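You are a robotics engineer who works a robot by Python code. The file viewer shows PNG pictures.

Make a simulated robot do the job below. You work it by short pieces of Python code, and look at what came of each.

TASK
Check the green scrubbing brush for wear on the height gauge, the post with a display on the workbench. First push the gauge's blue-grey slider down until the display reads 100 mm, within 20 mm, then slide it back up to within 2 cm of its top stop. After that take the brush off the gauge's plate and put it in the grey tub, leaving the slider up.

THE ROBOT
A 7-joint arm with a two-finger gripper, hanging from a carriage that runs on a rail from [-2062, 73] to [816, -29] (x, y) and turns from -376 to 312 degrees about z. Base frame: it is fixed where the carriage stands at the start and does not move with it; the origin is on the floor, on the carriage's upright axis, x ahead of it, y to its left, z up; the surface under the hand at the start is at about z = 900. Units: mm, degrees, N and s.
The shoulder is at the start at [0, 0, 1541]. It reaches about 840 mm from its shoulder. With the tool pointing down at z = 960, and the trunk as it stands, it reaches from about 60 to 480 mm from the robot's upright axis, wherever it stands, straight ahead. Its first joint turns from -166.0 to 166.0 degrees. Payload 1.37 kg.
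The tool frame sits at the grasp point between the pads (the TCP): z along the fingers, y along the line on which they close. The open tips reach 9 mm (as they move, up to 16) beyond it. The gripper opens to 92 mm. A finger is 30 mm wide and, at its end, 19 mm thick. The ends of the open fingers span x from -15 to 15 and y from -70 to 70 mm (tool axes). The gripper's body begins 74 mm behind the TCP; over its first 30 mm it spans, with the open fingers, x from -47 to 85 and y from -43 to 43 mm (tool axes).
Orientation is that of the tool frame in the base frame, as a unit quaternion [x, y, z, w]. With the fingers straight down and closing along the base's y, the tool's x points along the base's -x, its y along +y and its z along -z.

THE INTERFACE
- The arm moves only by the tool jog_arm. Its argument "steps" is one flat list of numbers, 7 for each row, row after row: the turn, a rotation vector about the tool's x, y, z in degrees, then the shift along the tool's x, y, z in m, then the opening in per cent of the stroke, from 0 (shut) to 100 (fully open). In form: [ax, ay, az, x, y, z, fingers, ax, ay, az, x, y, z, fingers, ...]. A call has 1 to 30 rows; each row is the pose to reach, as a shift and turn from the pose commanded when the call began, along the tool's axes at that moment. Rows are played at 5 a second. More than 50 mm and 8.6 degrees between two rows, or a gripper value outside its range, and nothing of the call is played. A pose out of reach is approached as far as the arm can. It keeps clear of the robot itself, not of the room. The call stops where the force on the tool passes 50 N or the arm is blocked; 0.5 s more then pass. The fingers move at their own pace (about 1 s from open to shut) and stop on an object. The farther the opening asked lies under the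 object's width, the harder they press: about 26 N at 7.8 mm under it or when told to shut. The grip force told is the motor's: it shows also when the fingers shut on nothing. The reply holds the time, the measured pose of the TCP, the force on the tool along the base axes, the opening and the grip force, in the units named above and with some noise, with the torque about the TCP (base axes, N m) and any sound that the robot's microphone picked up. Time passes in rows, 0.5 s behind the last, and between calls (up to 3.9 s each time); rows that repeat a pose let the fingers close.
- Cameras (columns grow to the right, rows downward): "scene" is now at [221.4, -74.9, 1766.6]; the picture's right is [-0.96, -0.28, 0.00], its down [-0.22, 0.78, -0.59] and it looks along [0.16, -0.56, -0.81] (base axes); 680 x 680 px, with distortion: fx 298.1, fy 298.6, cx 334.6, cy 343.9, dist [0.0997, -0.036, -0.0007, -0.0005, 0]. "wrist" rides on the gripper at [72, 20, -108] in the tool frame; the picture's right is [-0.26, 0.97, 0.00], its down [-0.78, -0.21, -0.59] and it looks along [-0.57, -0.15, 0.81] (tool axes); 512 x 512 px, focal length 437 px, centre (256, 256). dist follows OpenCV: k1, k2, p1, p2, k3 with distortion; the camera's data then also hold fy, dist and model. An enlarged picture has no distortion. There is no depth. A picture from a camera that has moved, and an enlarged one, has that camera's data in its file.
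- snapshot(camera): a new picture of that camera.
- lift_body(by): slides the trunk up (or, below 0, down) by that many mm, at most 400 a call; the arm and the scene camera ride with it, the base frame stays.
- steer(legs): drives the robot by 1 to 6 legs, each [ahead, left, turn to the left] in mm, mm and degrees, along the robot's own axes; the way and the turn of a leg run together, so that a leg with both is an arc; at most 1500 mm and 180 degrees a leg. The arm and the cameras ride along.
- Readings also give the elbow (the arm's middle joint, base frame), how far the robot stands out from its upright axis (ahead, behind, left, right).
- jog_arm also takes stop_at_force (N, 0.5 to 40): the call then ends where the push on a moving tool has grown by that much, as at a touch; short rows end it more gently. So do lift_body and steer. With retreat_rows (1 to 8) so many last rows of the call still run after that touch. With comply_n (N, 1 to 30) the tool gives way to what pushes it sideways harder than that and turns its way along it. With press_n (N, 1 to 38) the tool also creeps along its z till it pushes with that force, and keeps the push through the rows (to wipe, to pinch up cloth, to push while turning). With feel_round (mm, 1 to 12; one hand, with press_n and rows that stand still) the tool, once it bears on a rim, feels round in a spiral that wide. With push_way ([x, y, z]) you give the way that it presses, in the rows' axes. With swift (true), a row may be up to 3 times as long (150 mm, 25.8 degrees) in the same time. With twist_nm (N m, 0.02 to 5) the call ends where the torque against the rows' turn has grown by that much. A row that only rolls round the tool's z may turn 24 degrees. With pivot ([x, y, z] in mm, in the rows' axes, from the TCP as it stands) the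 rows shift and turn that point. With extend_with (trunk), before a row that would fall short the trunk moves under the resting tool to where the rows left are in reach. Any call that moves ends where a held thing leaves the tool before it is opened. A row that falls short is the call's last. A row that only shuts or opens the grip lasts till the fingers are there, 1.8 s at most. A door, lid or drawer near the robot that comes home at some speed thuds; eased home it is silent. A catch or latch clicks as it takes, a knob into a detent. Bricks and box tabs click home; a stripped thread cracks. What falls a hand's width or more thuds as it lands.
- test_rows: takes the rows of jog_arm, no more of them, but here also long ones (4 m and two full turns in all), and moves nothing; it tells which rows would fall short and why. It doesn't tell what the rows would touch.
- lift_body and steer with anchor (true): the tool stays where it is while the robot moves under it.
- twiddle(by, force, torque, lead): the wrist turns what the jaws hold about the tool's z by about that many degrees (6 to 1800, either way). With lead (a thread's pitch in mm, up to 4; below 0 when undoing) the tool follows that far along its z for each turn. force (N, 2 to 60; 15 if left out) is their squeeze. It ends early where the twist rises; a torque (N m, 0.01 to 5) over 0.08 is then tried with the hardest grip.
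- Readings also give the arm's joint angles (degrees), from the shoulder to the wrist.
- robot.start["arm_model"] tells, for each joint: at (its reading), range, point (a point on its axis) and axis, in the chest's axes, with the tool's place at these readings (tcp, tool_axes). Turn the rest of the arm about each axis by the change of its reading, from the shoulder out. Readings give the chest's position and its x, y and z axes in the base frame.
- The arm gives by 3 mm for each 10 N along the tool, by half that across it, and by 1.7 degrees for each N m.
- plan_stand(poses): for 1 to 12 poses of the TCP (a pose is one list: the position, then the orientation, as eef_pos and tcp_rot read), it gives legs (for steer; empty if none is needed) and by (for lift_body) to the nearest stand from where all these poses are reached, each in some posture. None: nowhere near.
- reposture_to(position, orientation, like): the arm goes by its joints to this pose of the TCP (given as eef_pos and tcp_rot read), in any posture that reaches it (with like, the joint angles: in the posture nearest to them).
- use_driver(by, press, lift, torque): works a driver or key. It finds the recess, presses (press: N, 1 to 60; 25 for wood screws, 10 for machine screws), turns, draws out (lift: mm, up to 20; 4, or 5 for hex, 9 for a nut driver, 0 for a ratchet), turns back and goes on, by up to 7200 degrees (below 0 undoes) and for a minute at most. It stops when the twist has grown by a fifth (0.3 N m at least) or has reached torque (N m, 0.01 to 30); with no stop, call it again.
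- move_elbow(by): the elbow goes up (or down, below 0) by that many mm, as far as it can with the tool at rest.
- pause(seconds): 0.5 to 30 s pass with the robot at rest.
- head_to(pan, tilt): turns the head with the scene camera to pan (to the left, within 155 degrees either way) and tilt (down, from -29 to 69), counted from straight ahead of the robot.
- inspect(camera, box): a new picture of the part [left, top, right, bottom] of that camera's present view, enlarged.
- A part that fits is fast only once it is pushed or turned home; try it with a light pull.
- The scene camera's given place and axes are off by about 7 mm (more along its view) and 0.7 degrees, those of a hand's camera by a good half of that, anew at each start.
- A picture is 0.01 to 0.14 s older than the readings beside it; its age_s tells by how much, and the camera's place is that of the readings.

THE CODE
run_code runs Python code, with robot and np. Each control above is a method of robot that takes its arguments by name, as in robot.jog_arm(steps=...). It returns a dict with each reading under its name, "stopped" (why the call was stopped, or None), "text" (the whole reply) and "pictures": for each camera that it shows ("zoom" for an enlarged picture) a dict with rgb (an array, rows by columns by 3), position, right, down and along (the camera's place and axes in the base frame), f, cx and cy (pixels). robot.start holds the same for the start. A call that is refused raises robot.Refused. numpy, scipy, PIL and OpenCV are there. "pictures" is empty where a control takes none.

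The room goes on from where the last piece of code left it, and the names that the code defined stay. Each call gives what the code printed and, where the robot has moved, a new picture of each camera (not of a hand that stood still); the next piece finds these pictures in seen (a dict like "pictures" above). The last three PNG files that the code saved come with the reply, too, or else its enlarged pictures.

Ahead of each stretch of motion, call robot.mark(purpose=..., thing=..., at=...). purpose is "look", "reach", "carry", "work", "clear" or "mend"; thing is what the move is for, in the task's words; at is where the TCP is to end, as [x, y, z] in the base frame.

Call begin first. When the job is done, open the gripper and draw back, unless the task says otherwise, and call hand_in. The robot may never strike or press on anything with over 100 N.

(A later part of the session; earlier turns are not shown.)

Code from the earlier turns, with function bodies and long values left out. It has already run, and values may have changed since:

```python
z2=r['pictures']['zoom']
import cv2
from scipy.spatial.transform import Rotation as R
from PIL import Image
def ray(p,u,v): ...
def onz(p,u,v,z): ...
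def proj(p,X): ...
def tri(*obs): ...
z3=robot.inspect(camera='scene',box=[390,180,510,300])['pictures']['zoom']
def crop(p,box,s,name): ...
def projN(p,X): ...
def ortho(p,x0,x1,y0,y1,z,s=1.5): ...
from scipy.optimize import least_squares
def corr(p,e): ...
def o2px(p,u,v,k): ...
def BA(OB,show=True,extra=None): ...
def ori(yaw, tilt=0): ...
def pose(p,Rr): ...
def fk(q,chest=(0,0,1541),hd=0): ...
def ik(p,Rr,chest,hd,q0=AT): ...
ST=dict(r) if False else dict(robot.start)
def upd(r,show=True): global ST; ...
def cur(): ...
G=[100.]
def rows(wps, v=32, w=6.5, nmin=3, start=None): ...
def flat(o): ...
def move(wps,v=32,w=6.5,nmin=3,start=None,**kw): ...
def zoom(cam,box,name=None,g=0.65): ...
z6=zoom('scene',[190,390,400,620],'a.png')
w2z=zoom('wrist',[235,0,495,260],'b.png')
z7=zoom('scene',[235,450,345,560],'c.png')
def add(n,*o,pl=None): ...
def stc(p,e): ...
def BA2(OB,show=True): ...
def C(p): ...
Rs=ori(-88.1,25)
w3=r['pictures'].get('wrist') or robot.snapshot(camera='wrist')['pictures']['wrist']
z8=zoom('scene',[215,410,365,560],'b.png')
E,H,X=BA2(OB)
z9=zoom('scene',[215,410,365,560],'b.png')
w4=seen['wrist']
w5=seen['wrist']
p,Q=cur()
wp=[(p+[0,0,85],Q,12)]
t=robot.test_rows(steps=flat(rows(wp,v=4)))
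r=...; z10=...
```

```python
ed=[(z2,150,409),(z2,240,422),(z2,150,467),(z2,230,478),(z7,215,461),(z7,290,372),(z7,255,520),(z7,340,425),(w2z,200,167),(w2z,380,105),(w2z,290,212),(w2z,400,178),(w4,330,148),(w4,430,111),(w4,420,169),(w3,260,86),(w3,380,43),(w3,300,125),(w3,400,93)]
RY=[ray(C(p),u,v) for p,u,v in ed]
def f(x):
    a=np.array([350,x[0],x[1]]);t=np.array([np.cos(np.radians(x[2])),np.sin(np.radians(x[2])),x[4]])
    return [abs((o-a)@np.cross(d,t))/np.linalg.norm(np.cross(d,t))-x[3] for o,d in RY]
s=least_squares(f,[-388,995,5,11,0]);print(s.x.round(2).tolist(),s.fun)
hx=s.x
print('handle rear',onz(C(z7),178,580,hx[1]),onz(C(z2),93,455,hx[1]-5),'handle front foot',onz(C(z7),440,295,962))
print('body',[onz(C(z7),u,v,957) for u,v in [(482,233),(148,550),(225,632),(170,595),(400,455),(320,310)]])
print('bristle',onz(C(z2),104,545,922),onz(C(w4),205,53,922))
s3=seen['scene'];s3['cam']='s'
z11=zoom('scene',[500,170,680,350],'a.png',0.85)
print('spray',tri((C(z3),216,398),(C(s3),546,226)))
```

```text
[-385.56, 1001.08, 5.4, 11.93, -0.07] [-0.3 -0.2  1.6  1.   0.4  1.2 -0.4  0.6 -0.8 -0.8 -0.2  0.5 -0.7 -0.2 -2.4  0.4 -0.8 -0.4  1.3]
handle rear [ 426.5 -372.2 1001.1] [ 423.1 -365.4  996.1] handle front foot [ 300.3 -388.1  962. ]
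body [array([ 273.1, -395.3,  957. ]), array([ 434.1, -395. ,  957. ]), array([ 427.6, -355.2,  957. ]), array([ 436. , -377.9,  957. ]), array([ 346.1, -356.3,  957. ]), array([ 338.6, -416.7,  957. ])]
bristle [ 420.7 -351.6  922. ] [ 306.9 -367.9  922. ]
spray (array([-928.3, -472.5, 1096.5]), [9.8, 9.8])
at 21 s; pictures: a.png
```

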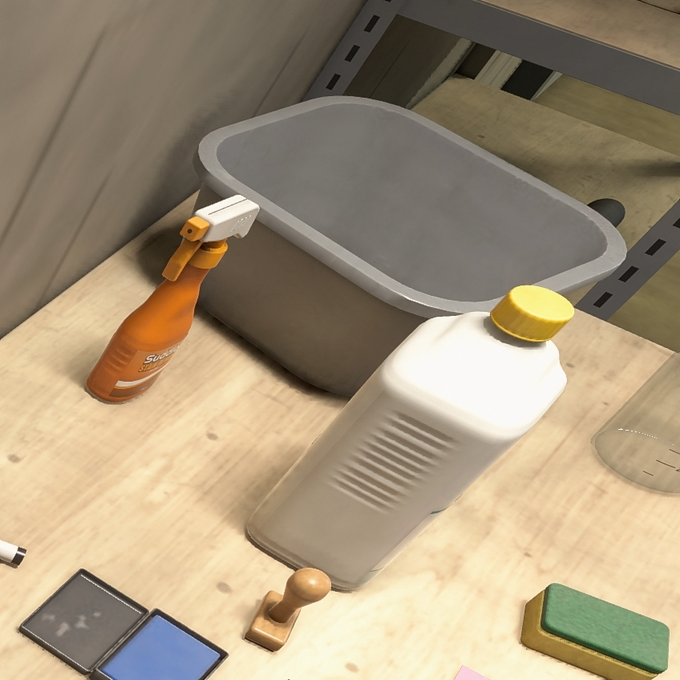

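```python
c=C(z11)
print('jug base',[onz(c,u,v,904) for u,v in [(248,535),(345,590),(385,560)]])
for z in (1140,1170,1200,1230): print('jug cap',onz(c,540,303,z),'shoulder',onz(c,385,385,z-50),onz(c,500,440,z-50))
print('spray base',onz(c,112,390,904))
for z in (1090,1120,1150): print('spray top',onz(c,225,207,z))
print('tub base',[onz(c,u,v,904) for u,v in [(200,310),(320,392)]])
for z in (1030,1060,1090): print('rim',[onz(c,u,v,z) for u,v in [(198,160),(340,97),(625,245),(440,315)]])
print('beaker',onz(c,640,465,904))
Rb=ori(-180+5.4,15)
gp=np.array([372,-383.5,993])
wp=[([326,-312,1168],Rs,55),([385,-292,1150],ori(-125,20),55),([418,-355,1095],ori(-168,15),55),([392,-381.5,1045],Rb,55),(gp,Rb,55)]
G[0]=55
o=rows(wp,v=28);G[0]=12;print(len(o));print(robot.test_rows(steps=flat(o))['text'])
# clearance of a box model of the hand to the gauge
def boxpts(x,y,z,s=6): return np.stack(np.meshgrid(*[np.linspace(a,b,max(2,int((b-a)/s)+1)) for a,b in (x,y,z)]),-1).reshape(-1,3)
def handpts(g):
    h=g*0.92/2
    cyl=np.array([[r*np.cos(a),r*np.sin(a),z] for r,z in [(45,zz) for zz in range(-270,-100,8)] for a in np.arange(0,6.28,0.2)])
    return np.vstack([boxpts((-15,15),(h,h+30),(-74,14)),boxpts((-15,15),(-h-30,-h),(-74,14)),boxpts((-47,47),(-43,43),(-104,-74)),boxpts((-25,25),(-62,62),(-104,-60)),boxpts((-62,-40),(-18,18),(-150,-104)),boxpts((40,90),(0,40),(-130,-90)),cyl])
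def dbox(P,lo,hi): return np.linalg.norm(np.maximum(0,np.maximum(np.array(lo)-P,P-np.array(hi))),axis=1).min()
GB=dict(arm=((314,-435,1130),(339,-331,1153)),disc=((309,-363,1112),(346,-327,1120)),knob=((313,-394,1153),(340,-367,1183)),block=((295,-495,1110),(352,-433,1172)),disp=((253,-492,1220),(395,-436,1285)),post=((306,-485,920),(340,-450,1220)))
def clear(o,start=None):
    p0,Q0=start or cur()
    for r_ in o:
        p=p0+Q0.apply(r_[3:6]*1000);Q=Q0*R.from_rotvec(np.radians(r_[:3]));P=p+Q.apply(handpts(r_[6]))
        print(p,{k:round(dbox(P,*b)) for k,b in GB.items()})
clear(o)
```

```text
jug base [array([-823.7, -246.6,  904. ]), array([-822.8, -152.3,  904. ]), array([-890.8, -141.8,  904. ])]
jug cap [-961.  -196.4 1140. ] shoulder [-837.9 -243.8 1090. ] [-838.1 -151.4 1090. ]
jug cap [-899.8 -198.4 1170. ] shoulder [-786.5 -243.6 1120. ] [-786.7 -155.2 1120. ]
jug cap [-838.6 -200.4 1200. ] shoulder [-735.1 -243.4 1150. ] [-735.3 -159.1 1150. ]
jug cap [-777.4 -202.5 1230. ] shoulder [-683.7 -243.2 1180. ] [-683.8 -162.9 1180. ]
spray base [-924.4 -443.7  904. ]
spray top [-995.8 -459.4 1090. ]
spray top [-937.5 -449.8 1120. ]
spray top [-879.2 -440.3 1150. ]
tub base [array([-1131.8,  -443.5,   904. ]), array([-1091.4,  -288.4,   904. ])]
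rim [array([-1179.6,  -541.2,  1030. ]), array([-1439.2,  -489.9,  1030. ]), array([-1359.4,  -162.9,  1030. ]), array([-1090.1,  -249.4,  1030. ])]
rim [array([-1118.7,  -529.1,  1060. ]), array([-1367.8,  -479.8,  1060. ]), array([-1291.2,  -166. ,  1060. ]), array([-1032.7,  -249. ,  1060. ])]
rim [array([-1057.7,  -517.1,  1090. ]), array([-1296.5,  -469.8,  1090. ]), array([-1223.,  -169.,  1090.]), array([-975.4, -248.6, 1090. ])]
beaker [-1225.    -15.7   904. ]
21
every row is in reach
[ 324.7 -335.1 1158.7] {'arm': 11, 'disc': 20, 'knob': 17, 'block': 78, 'disp': 88, 'post': 95}
[ 325.5 -315.2 1167.7] {'arm': 14, 'disc': 35, 'knob': 34, 'block': 97, 'disp': 108, 'post': 115}
[ 329.1 -307.2 1165.7] {'arm': 12, 'disc': 36, 'knob': 41, 'block': 106, 'disp': 116, 'post': 123}
[ 337.2 -301.7 1162.5] {'arm': 12, 'disc': 36, 'knob': 47, 'block': 111, 'disp': 120, 'post': 129}
[ 348.3 -297.2 1159.3] {'arm': 19, 'disc': 36, 'knob': 55, 'block': 114, 'disp': 118, 'post': 133}
[ 360.6 -294.1 1156.3] {'arm': 26, 'disc': 36, 'knob': 61, 'block': 116, 'disp': 115, 'post': 136}
[ 372.5 -292.2 1153.5] {'arm': 32, 'disc': 38, 'knob': 67, 'block': 117, 'disp': 111, 'post': 138}
[ 382.1 -291.8 1150.9] {'arm': 39, 'disc': 40, 'knob': 71, 'block': 116, 'disp': 107, 'post': 137}
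[ 388.7 -293.3 1148.5] {'arm': 43, 'disc': 42, 'knob': 72, 'block': 113, 'disp': 102, 'post': 134}
[ 395.  -298.6 1144.7] {'arm': 45, 'disc': 41, 'knob': 72, 'block': 107, 'disp': 94, 'post': 128}
[ 401.1 -306.9 1139.4] {'arm': 46, 'disc': 39, 'knob': 72, 'block': 99, 'disp': 83, 'post': 119}
[ 406.8 -317.2 1132.6] {'arm': 47, 'disc': 39, 'knob': 69, 'block': 90, 'disp': 72, 'post': 109}
[ 411.7 -328.6 1124.2] {'arm': 51, 'disc': 41, 'knob': 62, 'block': 81, 'disp': 61, 'post': 99}
[ 415.4 -339.8 1114.1] {'arm': 56, 'disc': 44, 'knob': 57, 'block': 73, 'disp': 51, 'post': 90}
[ 417.6 -350.1 1102.4] {'arm': 56, 'disc': 49, 'knob': 53, 'block': 63, 'disp': 43, 'post': 81}
[ 416.4 -359.  1088. ] {'arm': 49, 'disc': 53, 'knob': 49, 'block': 54, 'disp': 38, 'post': 73}
[ 404.6 -370.7 1066.6] {'arm': 34, 'disc': 41, 'knob': 31, 'block': 36, 'disp': 41, 'post': 55}
[ 391.5 -382.  1044. ] {'arm': 20, 'disc': 17, 'knob': 17, 'block': 18, 'disp': 27, 'post': 37}
[ 381.9 -386.2 1020.9] {'arm': 8, 'disc': 7, 'knob': 11, 'block': 9, 'disp': 23, 'post': 27}
[ 374.8 -384.7 1001.2] {'arm': 5, 'disc': 6, 'knob': 9, 'block': 8, 'disp': 23, 'post': 24}
[ 372.  -383.5  993. ] {'arm': 4, 'disc': 5, 'knob': 9, 'block': 9, 'disp': 23, 'post': 22}
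at 21 s; pictures: scene, wrist
```

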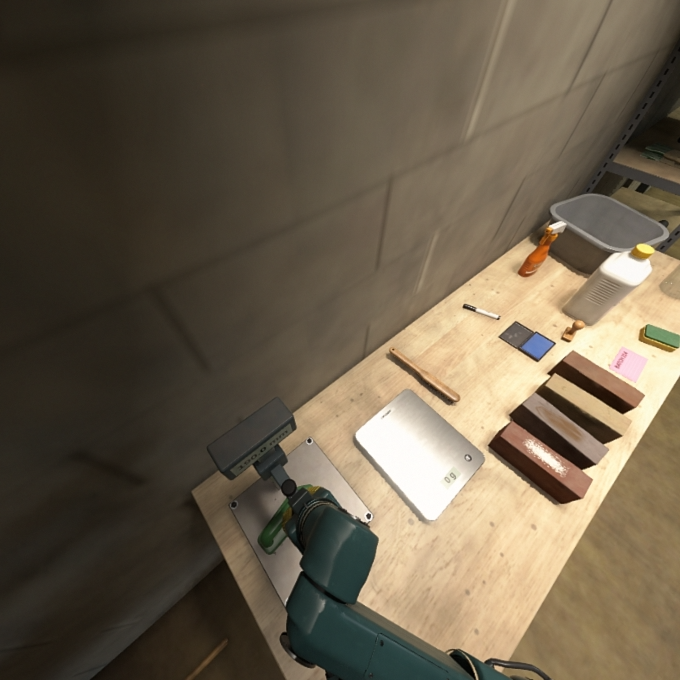

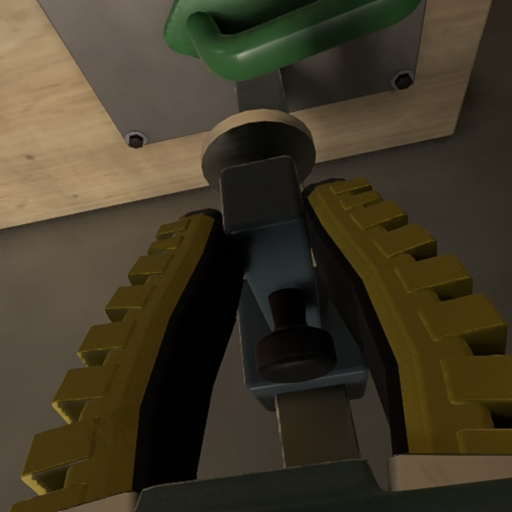

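```python
def intool(p,pos,q):
    p=dict(C(p));Qi=R.from_quat(q).inv();p['position']=Qi.apply(p['position']-pos)
    for k in ('right','down','along'): p[k]=Qi.apply(p[k])
    return p
T=[intool(z6,[281.1,-289.5,1160.8],[0.667,0.713,-0.148,0.157]),intool(z8,[326.2,-344.2,1103.4],[0.677,0.703,-0.15,0.157]),intool(z9,[324.8,-344.4,1055.7],[0.681,0.699,-0.151,0.155]),intool(z10,[324.8,-344.4,1154.2],[0.683,0.698,-0.149,0.155])]
for uv in ([(458,365),(346,447),(362,466),(334,420)],[(497,318),(401,387),(414,412),(400,359)]):
    print(tri(*[(p,*a) for p,a in zip(T,uv)]))
Rb=ori(-174,25)
gp=np.array([373,-383.3,995]);pre=gp-50*Rb.apply([0,0,1])
wp=[([327,-310,1165],Rs,55),([388,-292,1140],ori(-125,25),55),([415,-352,1085],ori(-166,25),55),(pre,Rb,55)]
G[0]=55
o=rows(wp+[(gp,Rb,55)],v=28);G[0]=12;print(len(o));print(robot.test_rows(steps=flat(o))['text'])
clear(o)
```

```text
(array([-46.9,  15.6, -94.8]), [0.6, 1.0, 0.5, 0.8])
(array([-47.4, -12.5, -95.5]), [1.0, 1.8, 0.8, 2.0])
20
every row is in reach
[ 324.9 -334.6 1157.8] {'arm': 11, 'disc': 19, 'knob': 17, 'block': 78, 'disp': 88, 'post': 95}
[ 326.2 -313.7 1164.9] {'arm': 13, 'disc': 33, 'knob': 35, 'block': 99, 'disp': 109, 'post': 116}
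[ 330.7 -305.  1162.4] {'arm': 11, 'disc': 34, 'knob': 43, 'block': 108, 'disp': 118, 'post': 125}
[ 339.7 -299.4 1158.4] {'arm': 14, 'disc': 33, 'knob': 50, 'block': 113, 'disp': 123, 'post': 132}
[ 351.7 -295.2 1154.1] {'arm': 21, 'disc': 33, 'knob': 57, 'block': 116, 'disp': 122, 'post': 136}
[ 364.7 -292.4 1149.7] {'arm': 28, 'disc': 33, 'knob': 64, 'block': 118, 'disp': 120, 'post': 138}
[ 376.7 -291.2 1145.4] {'arm': 34, 'disc': 35, 'knob': 71, 'block': 119, 'disp': 117, 'post': 140}
[ 386.  -291.6 1141.2] {'arm': 40, 'disc': 37, 'knob': 75, 'block': 118, 'disp': 113, 'post': 138}
[ 391.9 -294.  1137.1] {'arm': 43, 'disc': 38, 'knob': 76, 'block': 113, 'disp': 108, 'post': 134}
[ 397.5 -299.8 1131.9] {'arm': 45, 'disc': 38, 'knob': 76, 'block': 106, 'disp': 100, 'post': 127}
[ 402.8 -308.1 1125.5] {'arm': 47, 'disc': 37, 'knob': 76, 'block': 98, 'disp': 91, 'post': 118}
[ 407.5 -318.3 1117.6] {'arm': 49, 'disc': 38, 'knob': 75, 'block': 88, 'disp': 80, 'post': 108}
[ 411.2 -329.5 1108.4] {'arm': 54, 'disc': 40, 'knob': 70, 'block': 79, 'disp': 71, 'post': 99}
[ 413.9 -340.9 1097.6] {'arm': 60, 'disc': 45, 'knob': 67, 'block': 72, 'disp': 64, 'post': 89}
[ 415.  -351.8 1085.2] {'arm': 60, 'disc': 51, 'knob': 65, 'block': 69, 'disp': 57, 'post': 80}
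[ 408.6 -365.1 1067.1] {'arm': 52, 'disc': 54, 'knob': 56, 'block': 57, 'disp': 53, 'post': 64}
[ 396.1 -379.  1044.5] {'arm': 41, 'disc': 36, 'knob': 42, 'block': 39, 'disp': 43, 'post': 45}
[ 385.4 -385.5 1022.1] {'arm': 32, 'disc': 24, 'knob': 33, 'block': 27, 'disp': 49, 'post': 33}
[ 376.7 -384.6 1003.1] {'arm': 25, 'disc': 18, 'knob': 33, 'block': 25, 'disp': 51, 'post': 25}
[ 373.  -383.3  995. ] {'arm': 24, 'disc': 13, 'knob': 33, 'block': 26, 'disp': 52, 'post': 22}
at 21 s; pictures: scene, wrist
```

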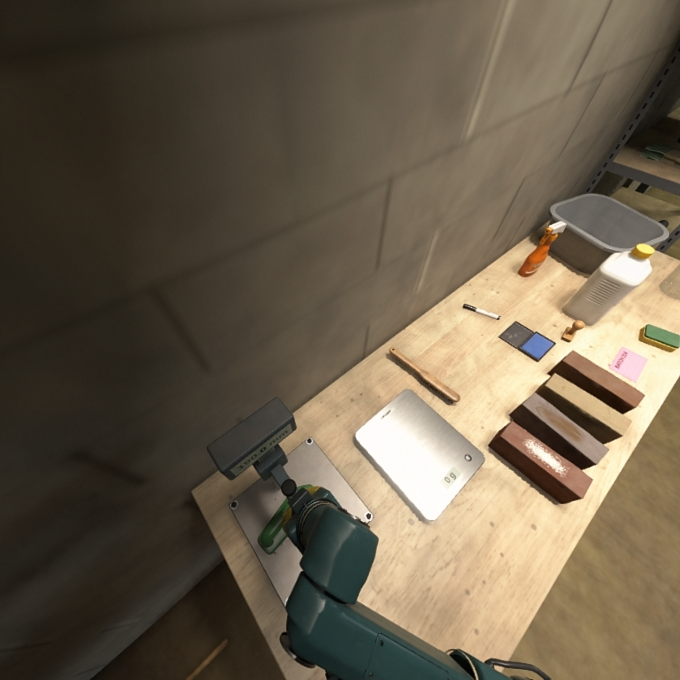

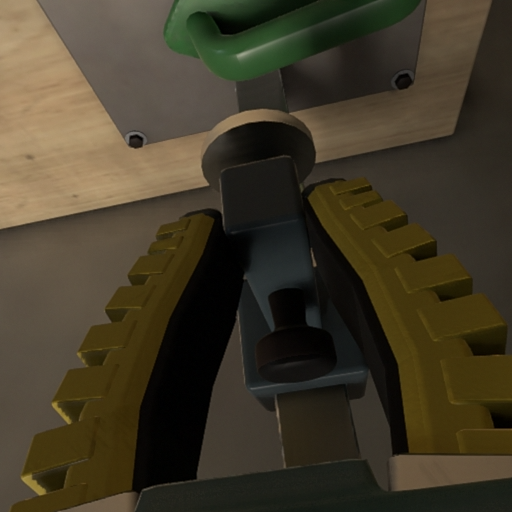

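```python
robot.mark(purpose='clear',thing="gauge's blue-grey slider",at=[float(a) for a in ST['eef_pos']])
r=upd(robot.jog_arm(steps=[0,0,0,0,0,0,55]));G[0]=55
robot.mark(purpose='reach',thing='green scrubbing brush',at=[float(a) for a in gp])
wp=[([327,-308,1163],Rs,55),([388,-290,1138],ori(-125,25),55),([413,-352,1085],ori(-166,25),55),(pre,Rb,55)]
r=move(wp,v=28)
w6=r['pictures'].get('wrist') or robot.snapshot(camera='wrist')['pictures']['wrist'];w6['cam']='w'
z12=zoom('scene',[170,400,370,600],'b.png')
```

```text
{'stopped': None, 'time': 22.5, 'eef_pos': [323.1, -343.2, 1155.4], 'tcp_rot': [0.684, 0.698, -0.146, 0.155], 'force': [-1.1, -0.1, 0.0], 'wrist_torque': [-0.03, -0.01, -0.01], 'grip_width': 51.2, 'gripper_force': 2.4, 'joint angles': [10.1, -28.8, 30.5, 115.2, -8.1, -93.5, 19.0], 'elbow': [270.2, 23.2, 1249.7], 'chest position': [286.0, -9.5, 1542.1], 'robot x, y, heading': [285.7, -8.3, -57.6]}
{'stopped': None, 'time': 26.5, 'eef_pos': [394.9, -382.8, 1037.4], 'tcp_rot': [0.974, 0.058, -0.221, 0.015], 'force': [-0.5, 0.1, -0.1], 'wrist_torque': [0.0, 0.04, 0.01], 'grip_width': 51.2, 'gripper_force': 1.9, 'joint angles': [-5.0, 9.9, 13.9, 64.4, -22.2, -100.9, 118.9], 'elbow': [361.2, -105.8, 1257.7], 'chest position': [286.0, -9.5, 1542.1], 'robot x, y, heading': [285.7, -8.3, -57.6]}
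at 26 s; pictures: scene, wrist, b.png
```

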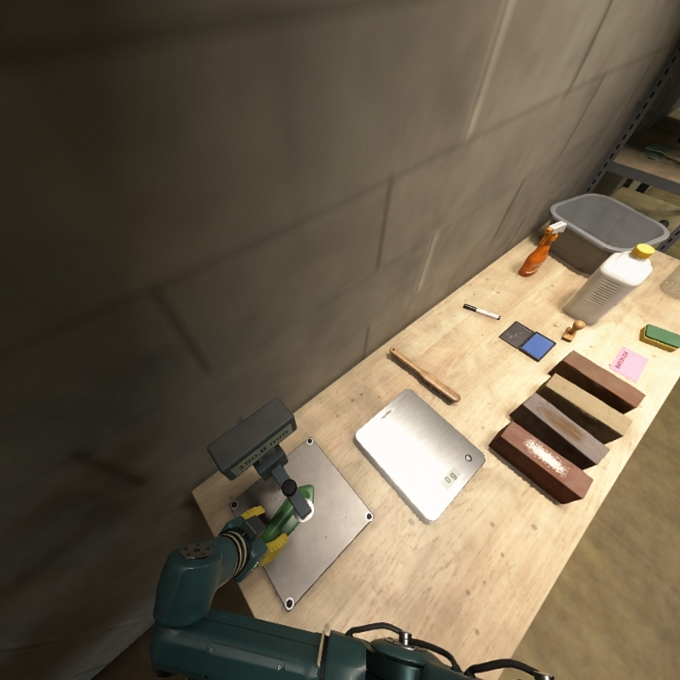

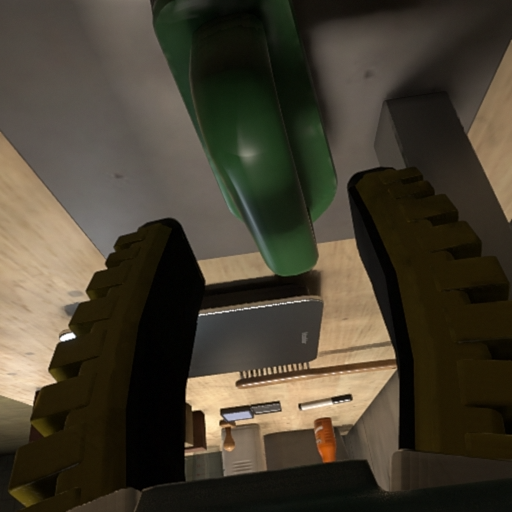

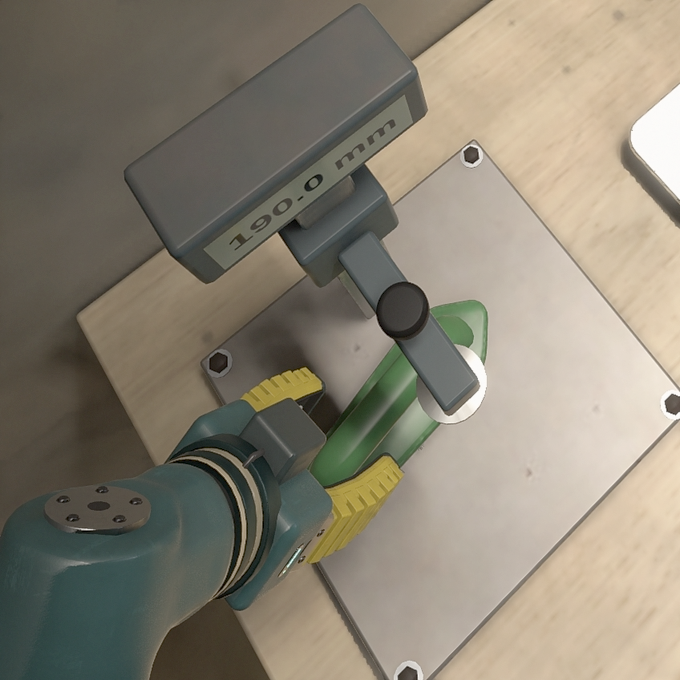

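```python
ed2=ed+[(w6,225,180),(w6,256,245),(w6,297,165),(w6,314,238)]
RY=[ray(C(p),u,v) for p,u,v in ed2]
s=least_squares(f,hx);print(s.x.round(2).tolist(),s.fun)
h=s.x
im=cv2.cvtColor((255*(w6['rgb']/255.)**0.55).astype('uint8'),cv2.COLOR_RGB2BGR)
for x in (320,350,373,400):
    cpt=np.array([x,h[0]+(x-350)*np.tan(np.radians(h[2])),h[1]+h[4]*(x-350)]);print(cpt)
    for dy in (-12,0,12):
        uv=projN(C(w6),cpt+[0,dy,0])[0];cv2.circle(im,tuple(int(a) for a in uv),2,(0,0,255),-1)
for n in ('post','spot'):
    uv=projN(C(w6),X[n])[0];cv2.circle(im,tuple(int(a) for a in uv),2,(255,0,0),-1)
cv2.imwrite('a.png',cv2.resize(im,None,fx=1.6,fy=1.6))
```

```text
[-387.73, 998.52, 7.27, 12.14, -0.04] [-0.6 -1.1  1.6  1.7 -0.3 -0.4 -0.1  1.9 -1.1 -1.  -0.1  0.5 -1.4 -0.6 -2.2  0.2 -1.  -0.3  1.3 -0.3 -0.1  2.1  1.4]
[ 320.  -391.6  999.6]
[ 350.  -387.7  998.5]
[ 373.  -384.8  997.7]
[ 400.  -381.4  996.7]
at 26 s; pictures: a.png
```

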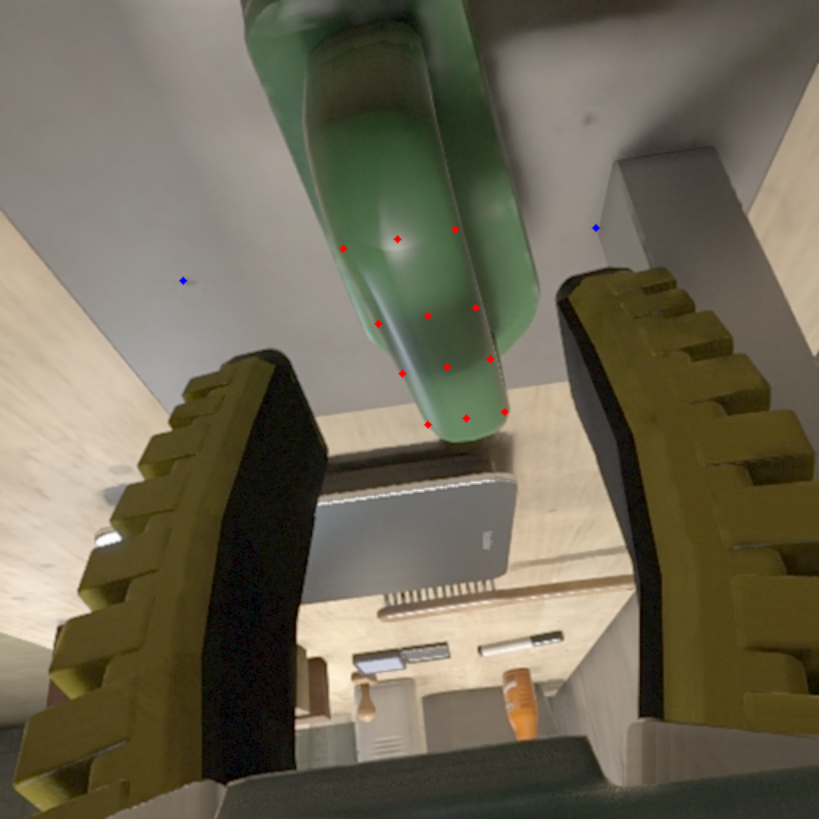

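```python
Rb=ori(-173,25);gp=np.array([370,-385.3,991])
robot.mark(purpose='reach',thing='green scrubbing brush',at=[float(a) for a in gp])
r=move([(gp,Rb,55)],v=18)
if not r['stopped'] and np.linalg.norm(r['force'])<4:
    r=upd(robot.jog_arm(steps=[0,0,0,0,0,0,0]));G[0]=0
z13=zoom('scene',[170,400,370,600],'b.png')
```

```text
{'stopped': None, 'time': 28.0, 'eef_pos': [370.9, -384.4, 989.6], 'tcp_rot': [0.975, 0.057, -0.215, 0.014], 'force': [-0.3, 0.1, 0.2], 'wrist_torque': [0.0, 0.01, -0.01], 'grip_width': 51.2, 'gripper_force': 2.1, 'joint angles': [-1.7, 10.9, 9.9, 59.2, -22.0, -91.6, 119.0], 'elbow': [350.8, -108.3, 1254.5], 'chest position': [286.0, -9.5, 1542.1], 'robot x, y, heading': [285.7, -8.3, -57.6]}
{'stopped': None, 'time': 28.7, 'eef_pos': [371.9, -384.1, 989.5], 'tcp_rot': [0.975, 0.057, -0.215, 0.014], 'force': [-0.3, 0.0, -0.1], 'wrist_torque': [-0.02, 0.02, 0.03], 'grip_width': 23.5, 'gripper_force': 24.8, 'joint angles': [-1.7, 10.9, 9.8, 59.1, -22.0, -91.6, 119.1], 'elbow': [351.1, -105.9, 1253.0], 'chest position': [286.0, -9.5, 1542.0], 'robot x, y, heading': [285.7, -8.3, -57.6]}
at 29 s; pictures: scene, wrist, b.png
```

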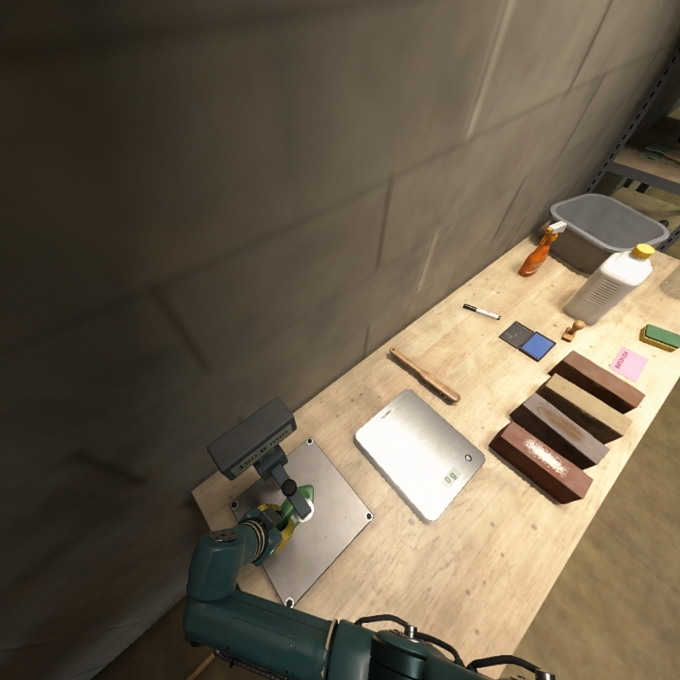

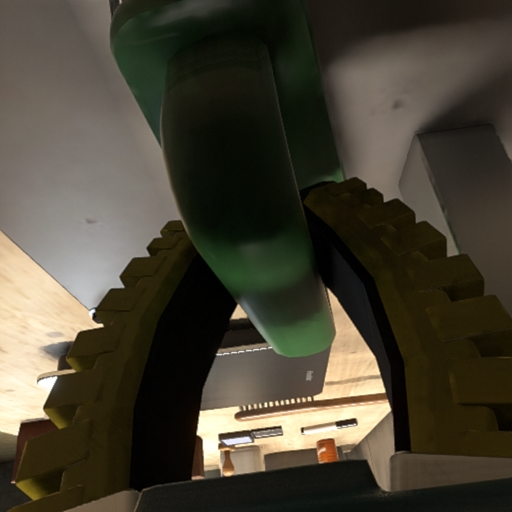

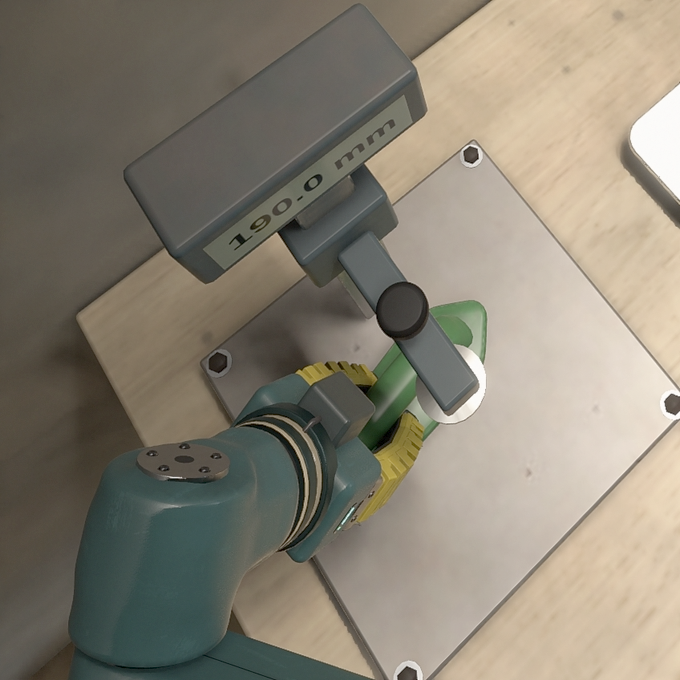

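```python
pG,QG=cur()
bw=R.from_euler('z',7,degrees=True).apply(np.vstack([boxpts((-102,66),(-33,33),(-67,-27)),boxpts((-80,62),(-13,13),(-27,24))]))
BP=QG.inv().apply(bw)
_hp=handpts
def clear2(o,GBs,start=None,held=True):
    p0,Q0=start or cur()
    for r_ in o:
        p=p0+Q0.apply(r_[3:6]*1000);Q=Q0*R.from_rotvec(np.radians(r_[:3]));P=p+Q.apply(np.vstack([_hp(max(r_[6],25)),BP]) if held else _hp(r_[6]))
        print(p,{k:round(dbox(P,*b)) for k,b in GBs.items()})
Rt=ori(-105,25)
wp=[([392,-376,1020],Rb,0),([392,-285,1040],ori(-162,25),0),([335,-222,1110],ori(-135,25),0),([235,-255,1205],ori(-113,25),0),([165,-345,1270],Rt,0)]
o=rows(wp,v=30);print(len(o));print(robot.test_rows(steps=flat(o))['text'])
clear2(o,GB)
q,e=ik(np.array([165,-345,1270.]),Rt,(286,-9.5,1542),-57.6,np.array(ST['joint angles']));print(q,e,fk(q,(286,-9.5,1542),-57.6)[2])
```

```text
20
every row is in reach
[ 378.2 -382.9  998.7] {'arm': 27, 'disc': 18, 'knob': 36, 'block': 29, 'disp': 55, 'post': 25}
[ 390.5 -377.5 1017.3] {'arm': 37, 'disc': 29, 'knob': 40, 'block': 35, 'disp': 58, 'post': 29}
[ 394.1 -361.5 1027. ] {'arm': 40, 'disc': 31, 'knob': 43, 'block': 46, 'disp': 66, 'post': 42}
[ 393.3 -328.8 1032.3] {'arm': 41, 'disc': 35, 'knob': 48, 'block': 71, 'disp': 95, 'post': 68}
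[ 391.9 -295.1 1037.3] {'arm': 49, 'disc': 42, 'knob': 66, 'block': 99, 'disp': 122, 'post': 94}
[ 390.5 -272.3 1045.7] {'arm': 58, 'disc': 44, 'knob': 78, 'block': 122, 'disp': 138, 'post': 110}
[ 380.5 -251.4 1060.1] {'arm': 55, 'disc': 39, 'knob': 88, 'block': 130, 'disp': 153, 'post': 122}
[ 364.4 -234.1 1078.1] {'arm': 50, 'disc': 38, 'knob': 92, 'block': 128, 'disp': 168, 'post': 131}
[ 346.4 -223.6 1097.4] {'arm': 50, 'disc': 43, 'knob': 89, 'block': 124, 'disp': 176, 'post': 135}
[ 330.1 -222.7 1115.5] {'arm': 50, 'disc': 33, 'knob': 83, 'block': 116, 'disp': 167, 'post': 132}
[ 311.4 -226.7 1134.7] {'arm': 40, 'disc': 27, 'knob': 71, 'block': 107, 'disp': 151, 'post': 126}
[ 290.  -232.9 1155.3] {'arm': 40, 'disc': 34, 'knob': 64, 'block': 102, 'disp': 135, 'post': 121}
[ 267.5 -240.8 1175.8] {'arm': 51, 'disc': 44, 'knob': 67, 'block': 98, 'disp': 114, 'post': 119}
[ 246.1 -249.7 1195.1] {'arm': 63, 'disc': 57, 'knob': 76, 'block': 98, 'disp': 97, 'post': 118}
[ 227.3 -259.5 1211.9] {'arm': 74, 'disc': 72, 'knob': 86, 'block': 100, 'disp': 84, 'post': 120}
[ 210.3 -274.3 1227.6] {'arm': 84, 'disc': 88, 'knob': 95, 'block': 101, 'disp': 73, 'post': 120}
[ 194.5 -294.  1242.4] {'arm': 95, 'disc': 103, 'knob': 102, 'block': 104, 'disp': 67, 'post': 121}
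[ 179.8 -317.2 1256.2] {'arm': 106, 'disc': 117, 'knob': 109, 'block': 111, 'disp': 70, 'post': 125}
[ 169.2 -336.7 1266.1] {'arm': 115, 'disc': 127, 'knob': 115, 'block': 117, 'disp': 74, 'post': 128}
[ 165. -345. 1270.] {'arm': 119, 'disc': 131, 'knob': 118, 'block': 119, 'disp': 75, 'post': 130}
[  40.7  -20.4   45.6  114.7   -3.1 -115.     4.8] 0.0064147074940791755 [[ 286.    -9.5 1640.3]
 [ 286.    -9.5 1542. ]
 [ 293.8   44.2 1395.9]
 [ 279.7  -53.  1269.8]
 [ 267.2 -138.9 1318.5]
 [ 189.4 -254.  1472.1]
 [ 181.7 -282.5 1408.7]]
at 29 s; pictures: scene, wrist
```

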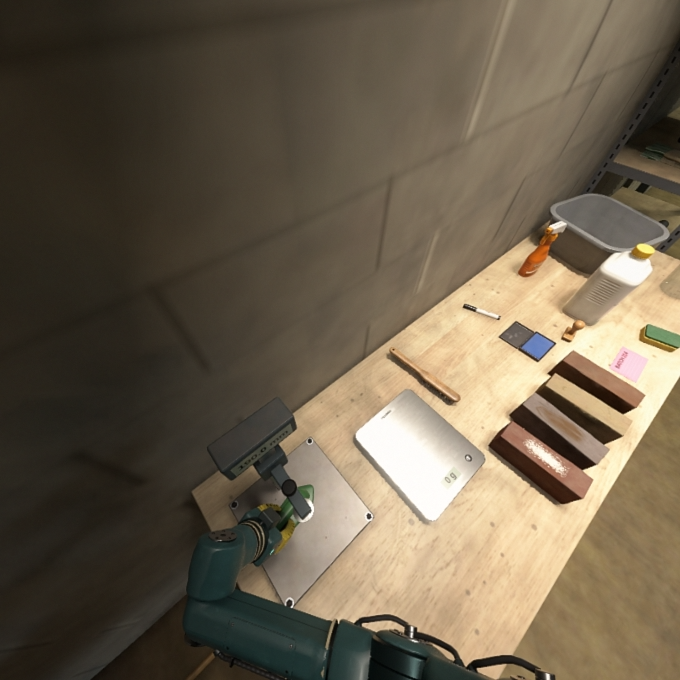

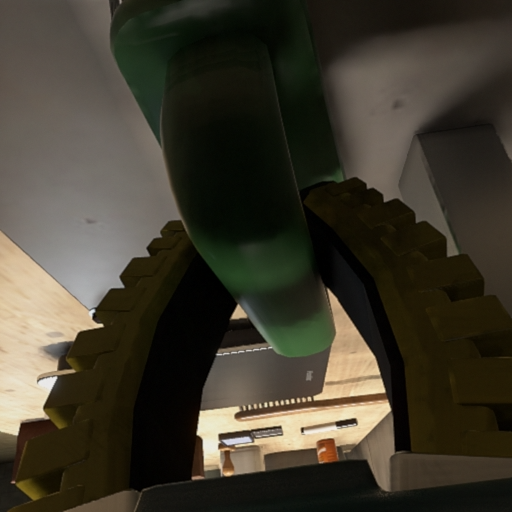

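```python
wp=[([392,-376,1020],Rb,0),([392,-280,1040],ori(-162,25),0),([335,-214,1108],ori(-135,25),0),([232,-252,1200],ori(-113,25),0),([165,-365,1266],Rt,0)]
t=robot.test_rows(steps=flat(rows(wp,v=30)));print(t['text'])
if 'every row' in t['text']:
    robot.mark(purpose='carry',thing='green scrubbing brush',at=[165,-365,1266])
    r=move(wp,v=30);print(r['text'])
    z14=zoom('scene',[170,400,370,600],'b.png')
```

```text
every row is in reach
{'stopped': None, 'time': 33.2, 'eef_pos': [164.6, -365.4, 1266.8], 'tcp_rot': [0.775, 0.594, -0.172, 0.131], 'force': [0.3, 1.0, -0.5], 'wrist_torque': [0.0, -0.06, 0.0], 'grip_width': 1.0, 'gripper_force': 21.1, 'joint angles': [40.2, -20.2, 50.1, 106.9, -3.3, -112.1, 5.4], 'elbow': [277.0, -63.2, 1277.4], 'chest position': [285.7, -9.8, 1540.9], 'robot x, y, heading': [285.7, -8.3, -57.6]}
time: 33.2
eef_pos: [164.6, -365.4, 1266.8]
tcp_rot: [0.775, 0.594, -0.172, 0.131]
force: [0.3, 1.0, -0.5]
wrist_torque: [0.0, -0.06, 0.0]
grip_width: 1.0
gripper_force: 21.1
joint angles: [40.2, -20.2, 50.1, 106.9, -3.3, -112.1, 5.4]
elbow: [277.0, -63.2, 1277.4]
joints allow a turn about the tool's z of: [160.0, -170.0]
trunk travel left (down, up): [-580.0, 80.0]
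robot x, y, heading: [285.7, -8.3, -57.6]
stands out: [328.0, 124.0, 115.0, 320.0]
chest position: [285.7, -9.8, 1540.9]
chest axes: [[0.5364, -0.844, -0.0002], [0.844, 0.5364, 0.0002], [-0.0001, -0.0003, 1.0]]
head pan, tilt: [-75.0, 54.0]
at 33 s; pictures: scene, wrist, b.png
```

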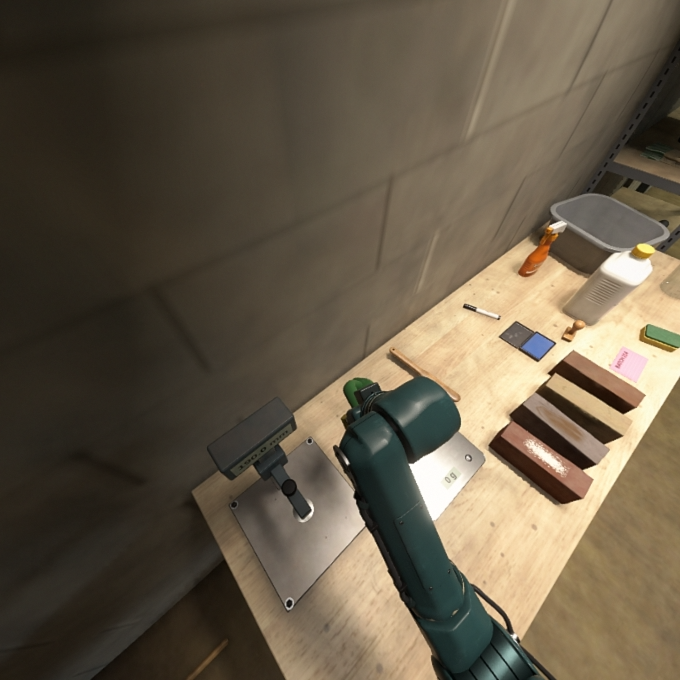

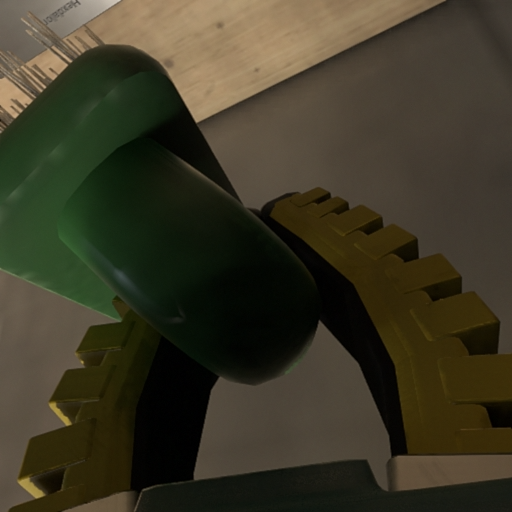

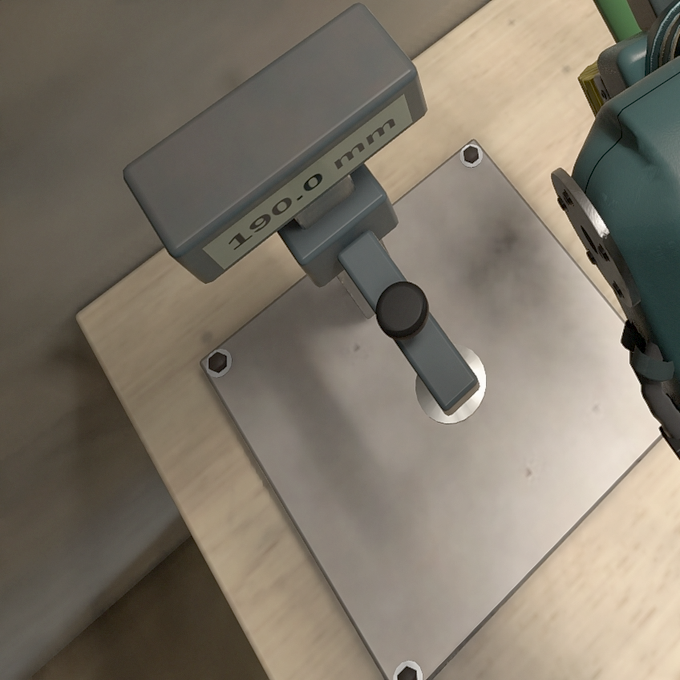

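```python
w7=seen['wrist'];w7['cam']='w'
z15=zoom('scene',[320,355,430,465],'b.png')
p,Q=cur()
im=cv2.cvtColor((255*(w7['rgb']/255.)**0.5).astype('uint8'),cv2.COLOR_RGB2BGR)
cv2.imwrite('a.png',cv2.resize(im,None,fx=1.8,fy=1.8))
r2=robot.snapshot(camera='wrist');print(r2['text']);print(np.abs(r2['pictures']['wrist']['rgb'].astype(float)-w7['rgb']).mean())
```

```text
taken
2.8126017252604165
at 33 s; pictures: b.png, a.png
```

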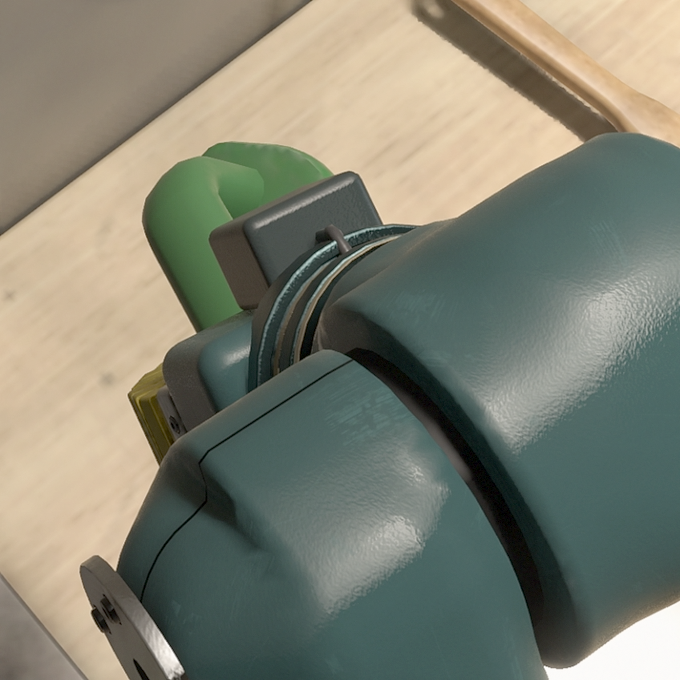

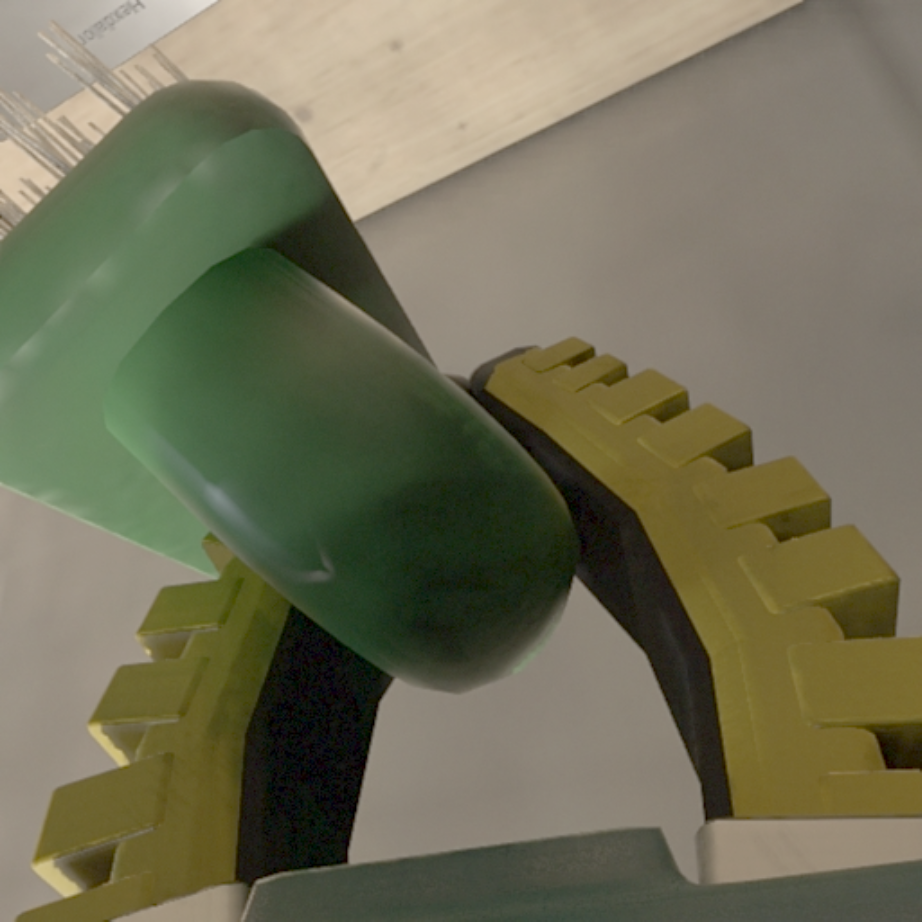

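```python
def gmask(p):
    a=cv2.GaussianBlur(p['rgb'],(5,5),0).astype(float);return ((a[...,1]>1.12*a[...,0]+1)&(a[...,1]>1.12*a[...,2]+1))
def bmodel(m):
    xr,xf,zt,zb,rr,xe,xt=m
    Rr=20;a=np.linspace(0,np.pi/2,6)
    path=[(xr,0,zb)]+[(xr-Rr+Rr*np.cos(t),0,zt-Rr+Rr*np.sin(t)) for t in a]+[(xf+4+Rr-Rr*np.sin(t),0,zt-Rr+Rr*np.cos(t)) for t in a]+[(xf,0,zb)]
    outl=[(xe,17),(xe-5,23),(-10,30),(-45,30),(-65,25),(xt+4,7),(xt,2)]
    body=np.array([(x,s*y,z) for x,y in outl for s in (-1,1) for z in (zb-2,zb-15)])
    return np.array(path),body,rr
def render(p,Pw,Qw,m,sc=1):
    path,body,rr=bmodel(m);im=np.zeros(p['rgb'].shape[:2],'uint8')
    cv2.fillConvexPoly(im,cv2.convexHull(projN(p,Pw+Qw.apply(body)).astype('int32')),1)
    sph=np.array([(np.cos(a)*np.cos(b),np.sin(a)*np.cos(b),np.sin(b)) for a in np.arange(0,6.28,0.52) for b in (-1.3,-0.9,-0.45,0,0.45,0.9,1.3)])*rr
    W=Pw+Qw.apply(path);U=projN(p,(W[:,None]+sph[None]).reshape(-1,3)).reshape(len(W),-1,2).astype('int32')
    for i in range(len(W)-1): cv2.fillConvexPoly(im,cv2.convexHull(np.vstack([U[i],U[i+1]])),2)
    return im
m0=[44,-72,8,-30,11.5,63,-100]
def overlay(p,Pw,Qw,m):
    im=(255*(p['rgb']/255.)**0.6).astype('uint8').copy();k=render(C(p),Pw,Qw,m)
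    e=cv2.morphologyEx(k,cv2.MORPH_GRADIENT,np.ones((2,2),'uint8'))>0;im[e]=(255,0,0);return cv2.resize(im,(512,512))
Q7=R.from_euler('z',7,degrees=True)
Image.fromarray(np.hstack([overlay(p_,pG,Q7,m0) for p_ in (z7,w4,w6)])).save('a.png')
p,Q=cur()
kp=[(z15,(-99,0,-33),(212,148)),(z15,(-72,0,-30),(238,180)),(w7,(44,0,-30),(118,200)),(w7,(61,-20,-32),(155,70)),(w7,(61,20,-32),(-15,215)),(w7,(28,0,7),(258,318))]
def g(x):
    Qw=R.from_rotvec(x[3:])*Q*QG.inv()*Q7
    return np.concatenate([(projN(C(a),p+x[:3]+Qw.apply(b))[0]-c_)/(1 if a is z15 else 2) for a,b,c_ in kp])
s=least_squares(g,np.zeros(6));print(s.x[:3],np.degrees(s.x[3:]),s.fun)
Pw=p+s.x[:3];Qw=R.from_rotvec(s.x[3:])*Q*QG.inv()*Q7
Image.fromarray(np.hstack([overlay(p_,Pw,Qw,m0) for p_ in (z15,w7)])).save('b.png')
print(Qw.as_euler('ZYX',degrees=True))
```

```text
[-11.   -2.5  14.6] [24.5 31.4 -1.9] [-0.5 -9.6  0.4 10.9  0.7 -4.8  0.4  0.5  1.5  4.4 -3.9  0.5]
[ 68.4 -13.9  37.9]
at 33 s; pictures: a.png, b.png
```

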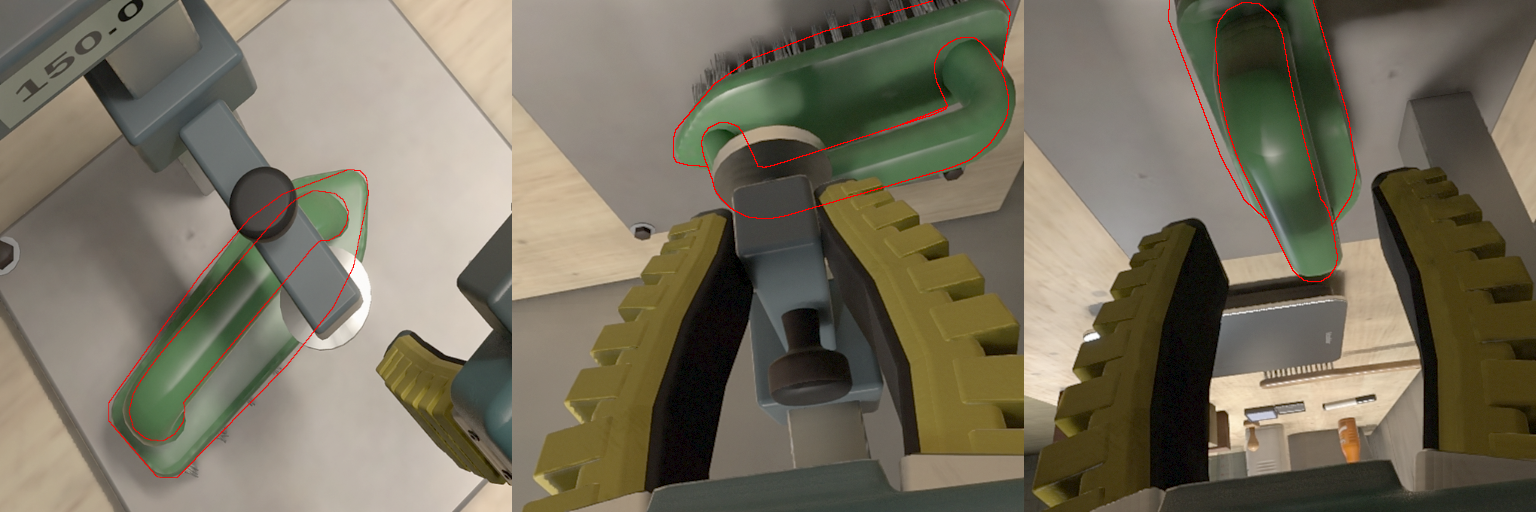

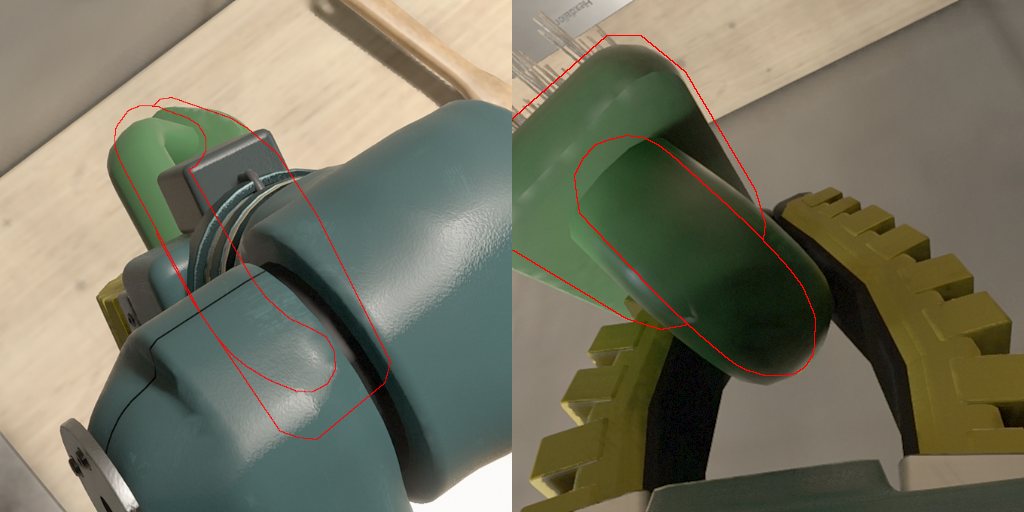

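```python
d=1380;az=np.radians(177.97+57.56)
robot.mark(purpose='carry',thing='green scrubbing brush',at=[-1215,-316,1266])
r=upd(robot.steer(legs=[[float(d*np.cos(az)),float(d*np.sin(az)),0]]));print(r['text'])
```

```text
{'stopped': None, 'time': 39.9, 'eef_pos': [-1187.7, -318.8, 1266.2], 'tcp_rot': [0.773, 0.596, -0.172, 0.132], 'force': [0.4, -0.4, -0.5], 'wrist_torque': [0.0, -0.02, -0.03], 'grip_width': 1.0, 'gripper_force': 20.4, 'joint angles': [40.1, -21.3, 51.7, 106.1, -3.3, -111.5, 5.5], 'elbow': [-1073.6, -11.3, 1281.2], 'chest position': [-1068.1, 37.9, 1541.7], 'robot x, y, heading': [-1067.0, 37.6, -57.2]}
time: 39.9
eef_pos: [-1187.7, -318.8, 1266.2]
tcp_rot: [0.773, 0.596, -0.172, 0.132]
force: [0.4, -0.4, -0.5]
wrist_torque: [0.0, -0.02, -0.03]
grip_width: 1.0
gripper_force: 20.4
joint angles: [40.1, -21.3, 51.7, 106.1, -3.3, -111.5, 5.5]
elbow: [-1073.6, -11.3, 1281.2]
trunk travel left (down, up): [-580.0, 80.0]
robot x, y, heading: [-1067.0, 37.6, -57.2]
stands out: [328.0, 126.0, 117.0, 320.0]
chest position: [-1068.1, 37.9, 1541.7]
chest axes: [[0.5403, -0.8415, 0.0], [0.8415, 0.5403, 0.0001], [-0.0001, -0.0001, 1.0]]
head pan, tilt: [-75.0, 54.0]
at 40 s; pictures: scene, wrist
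```

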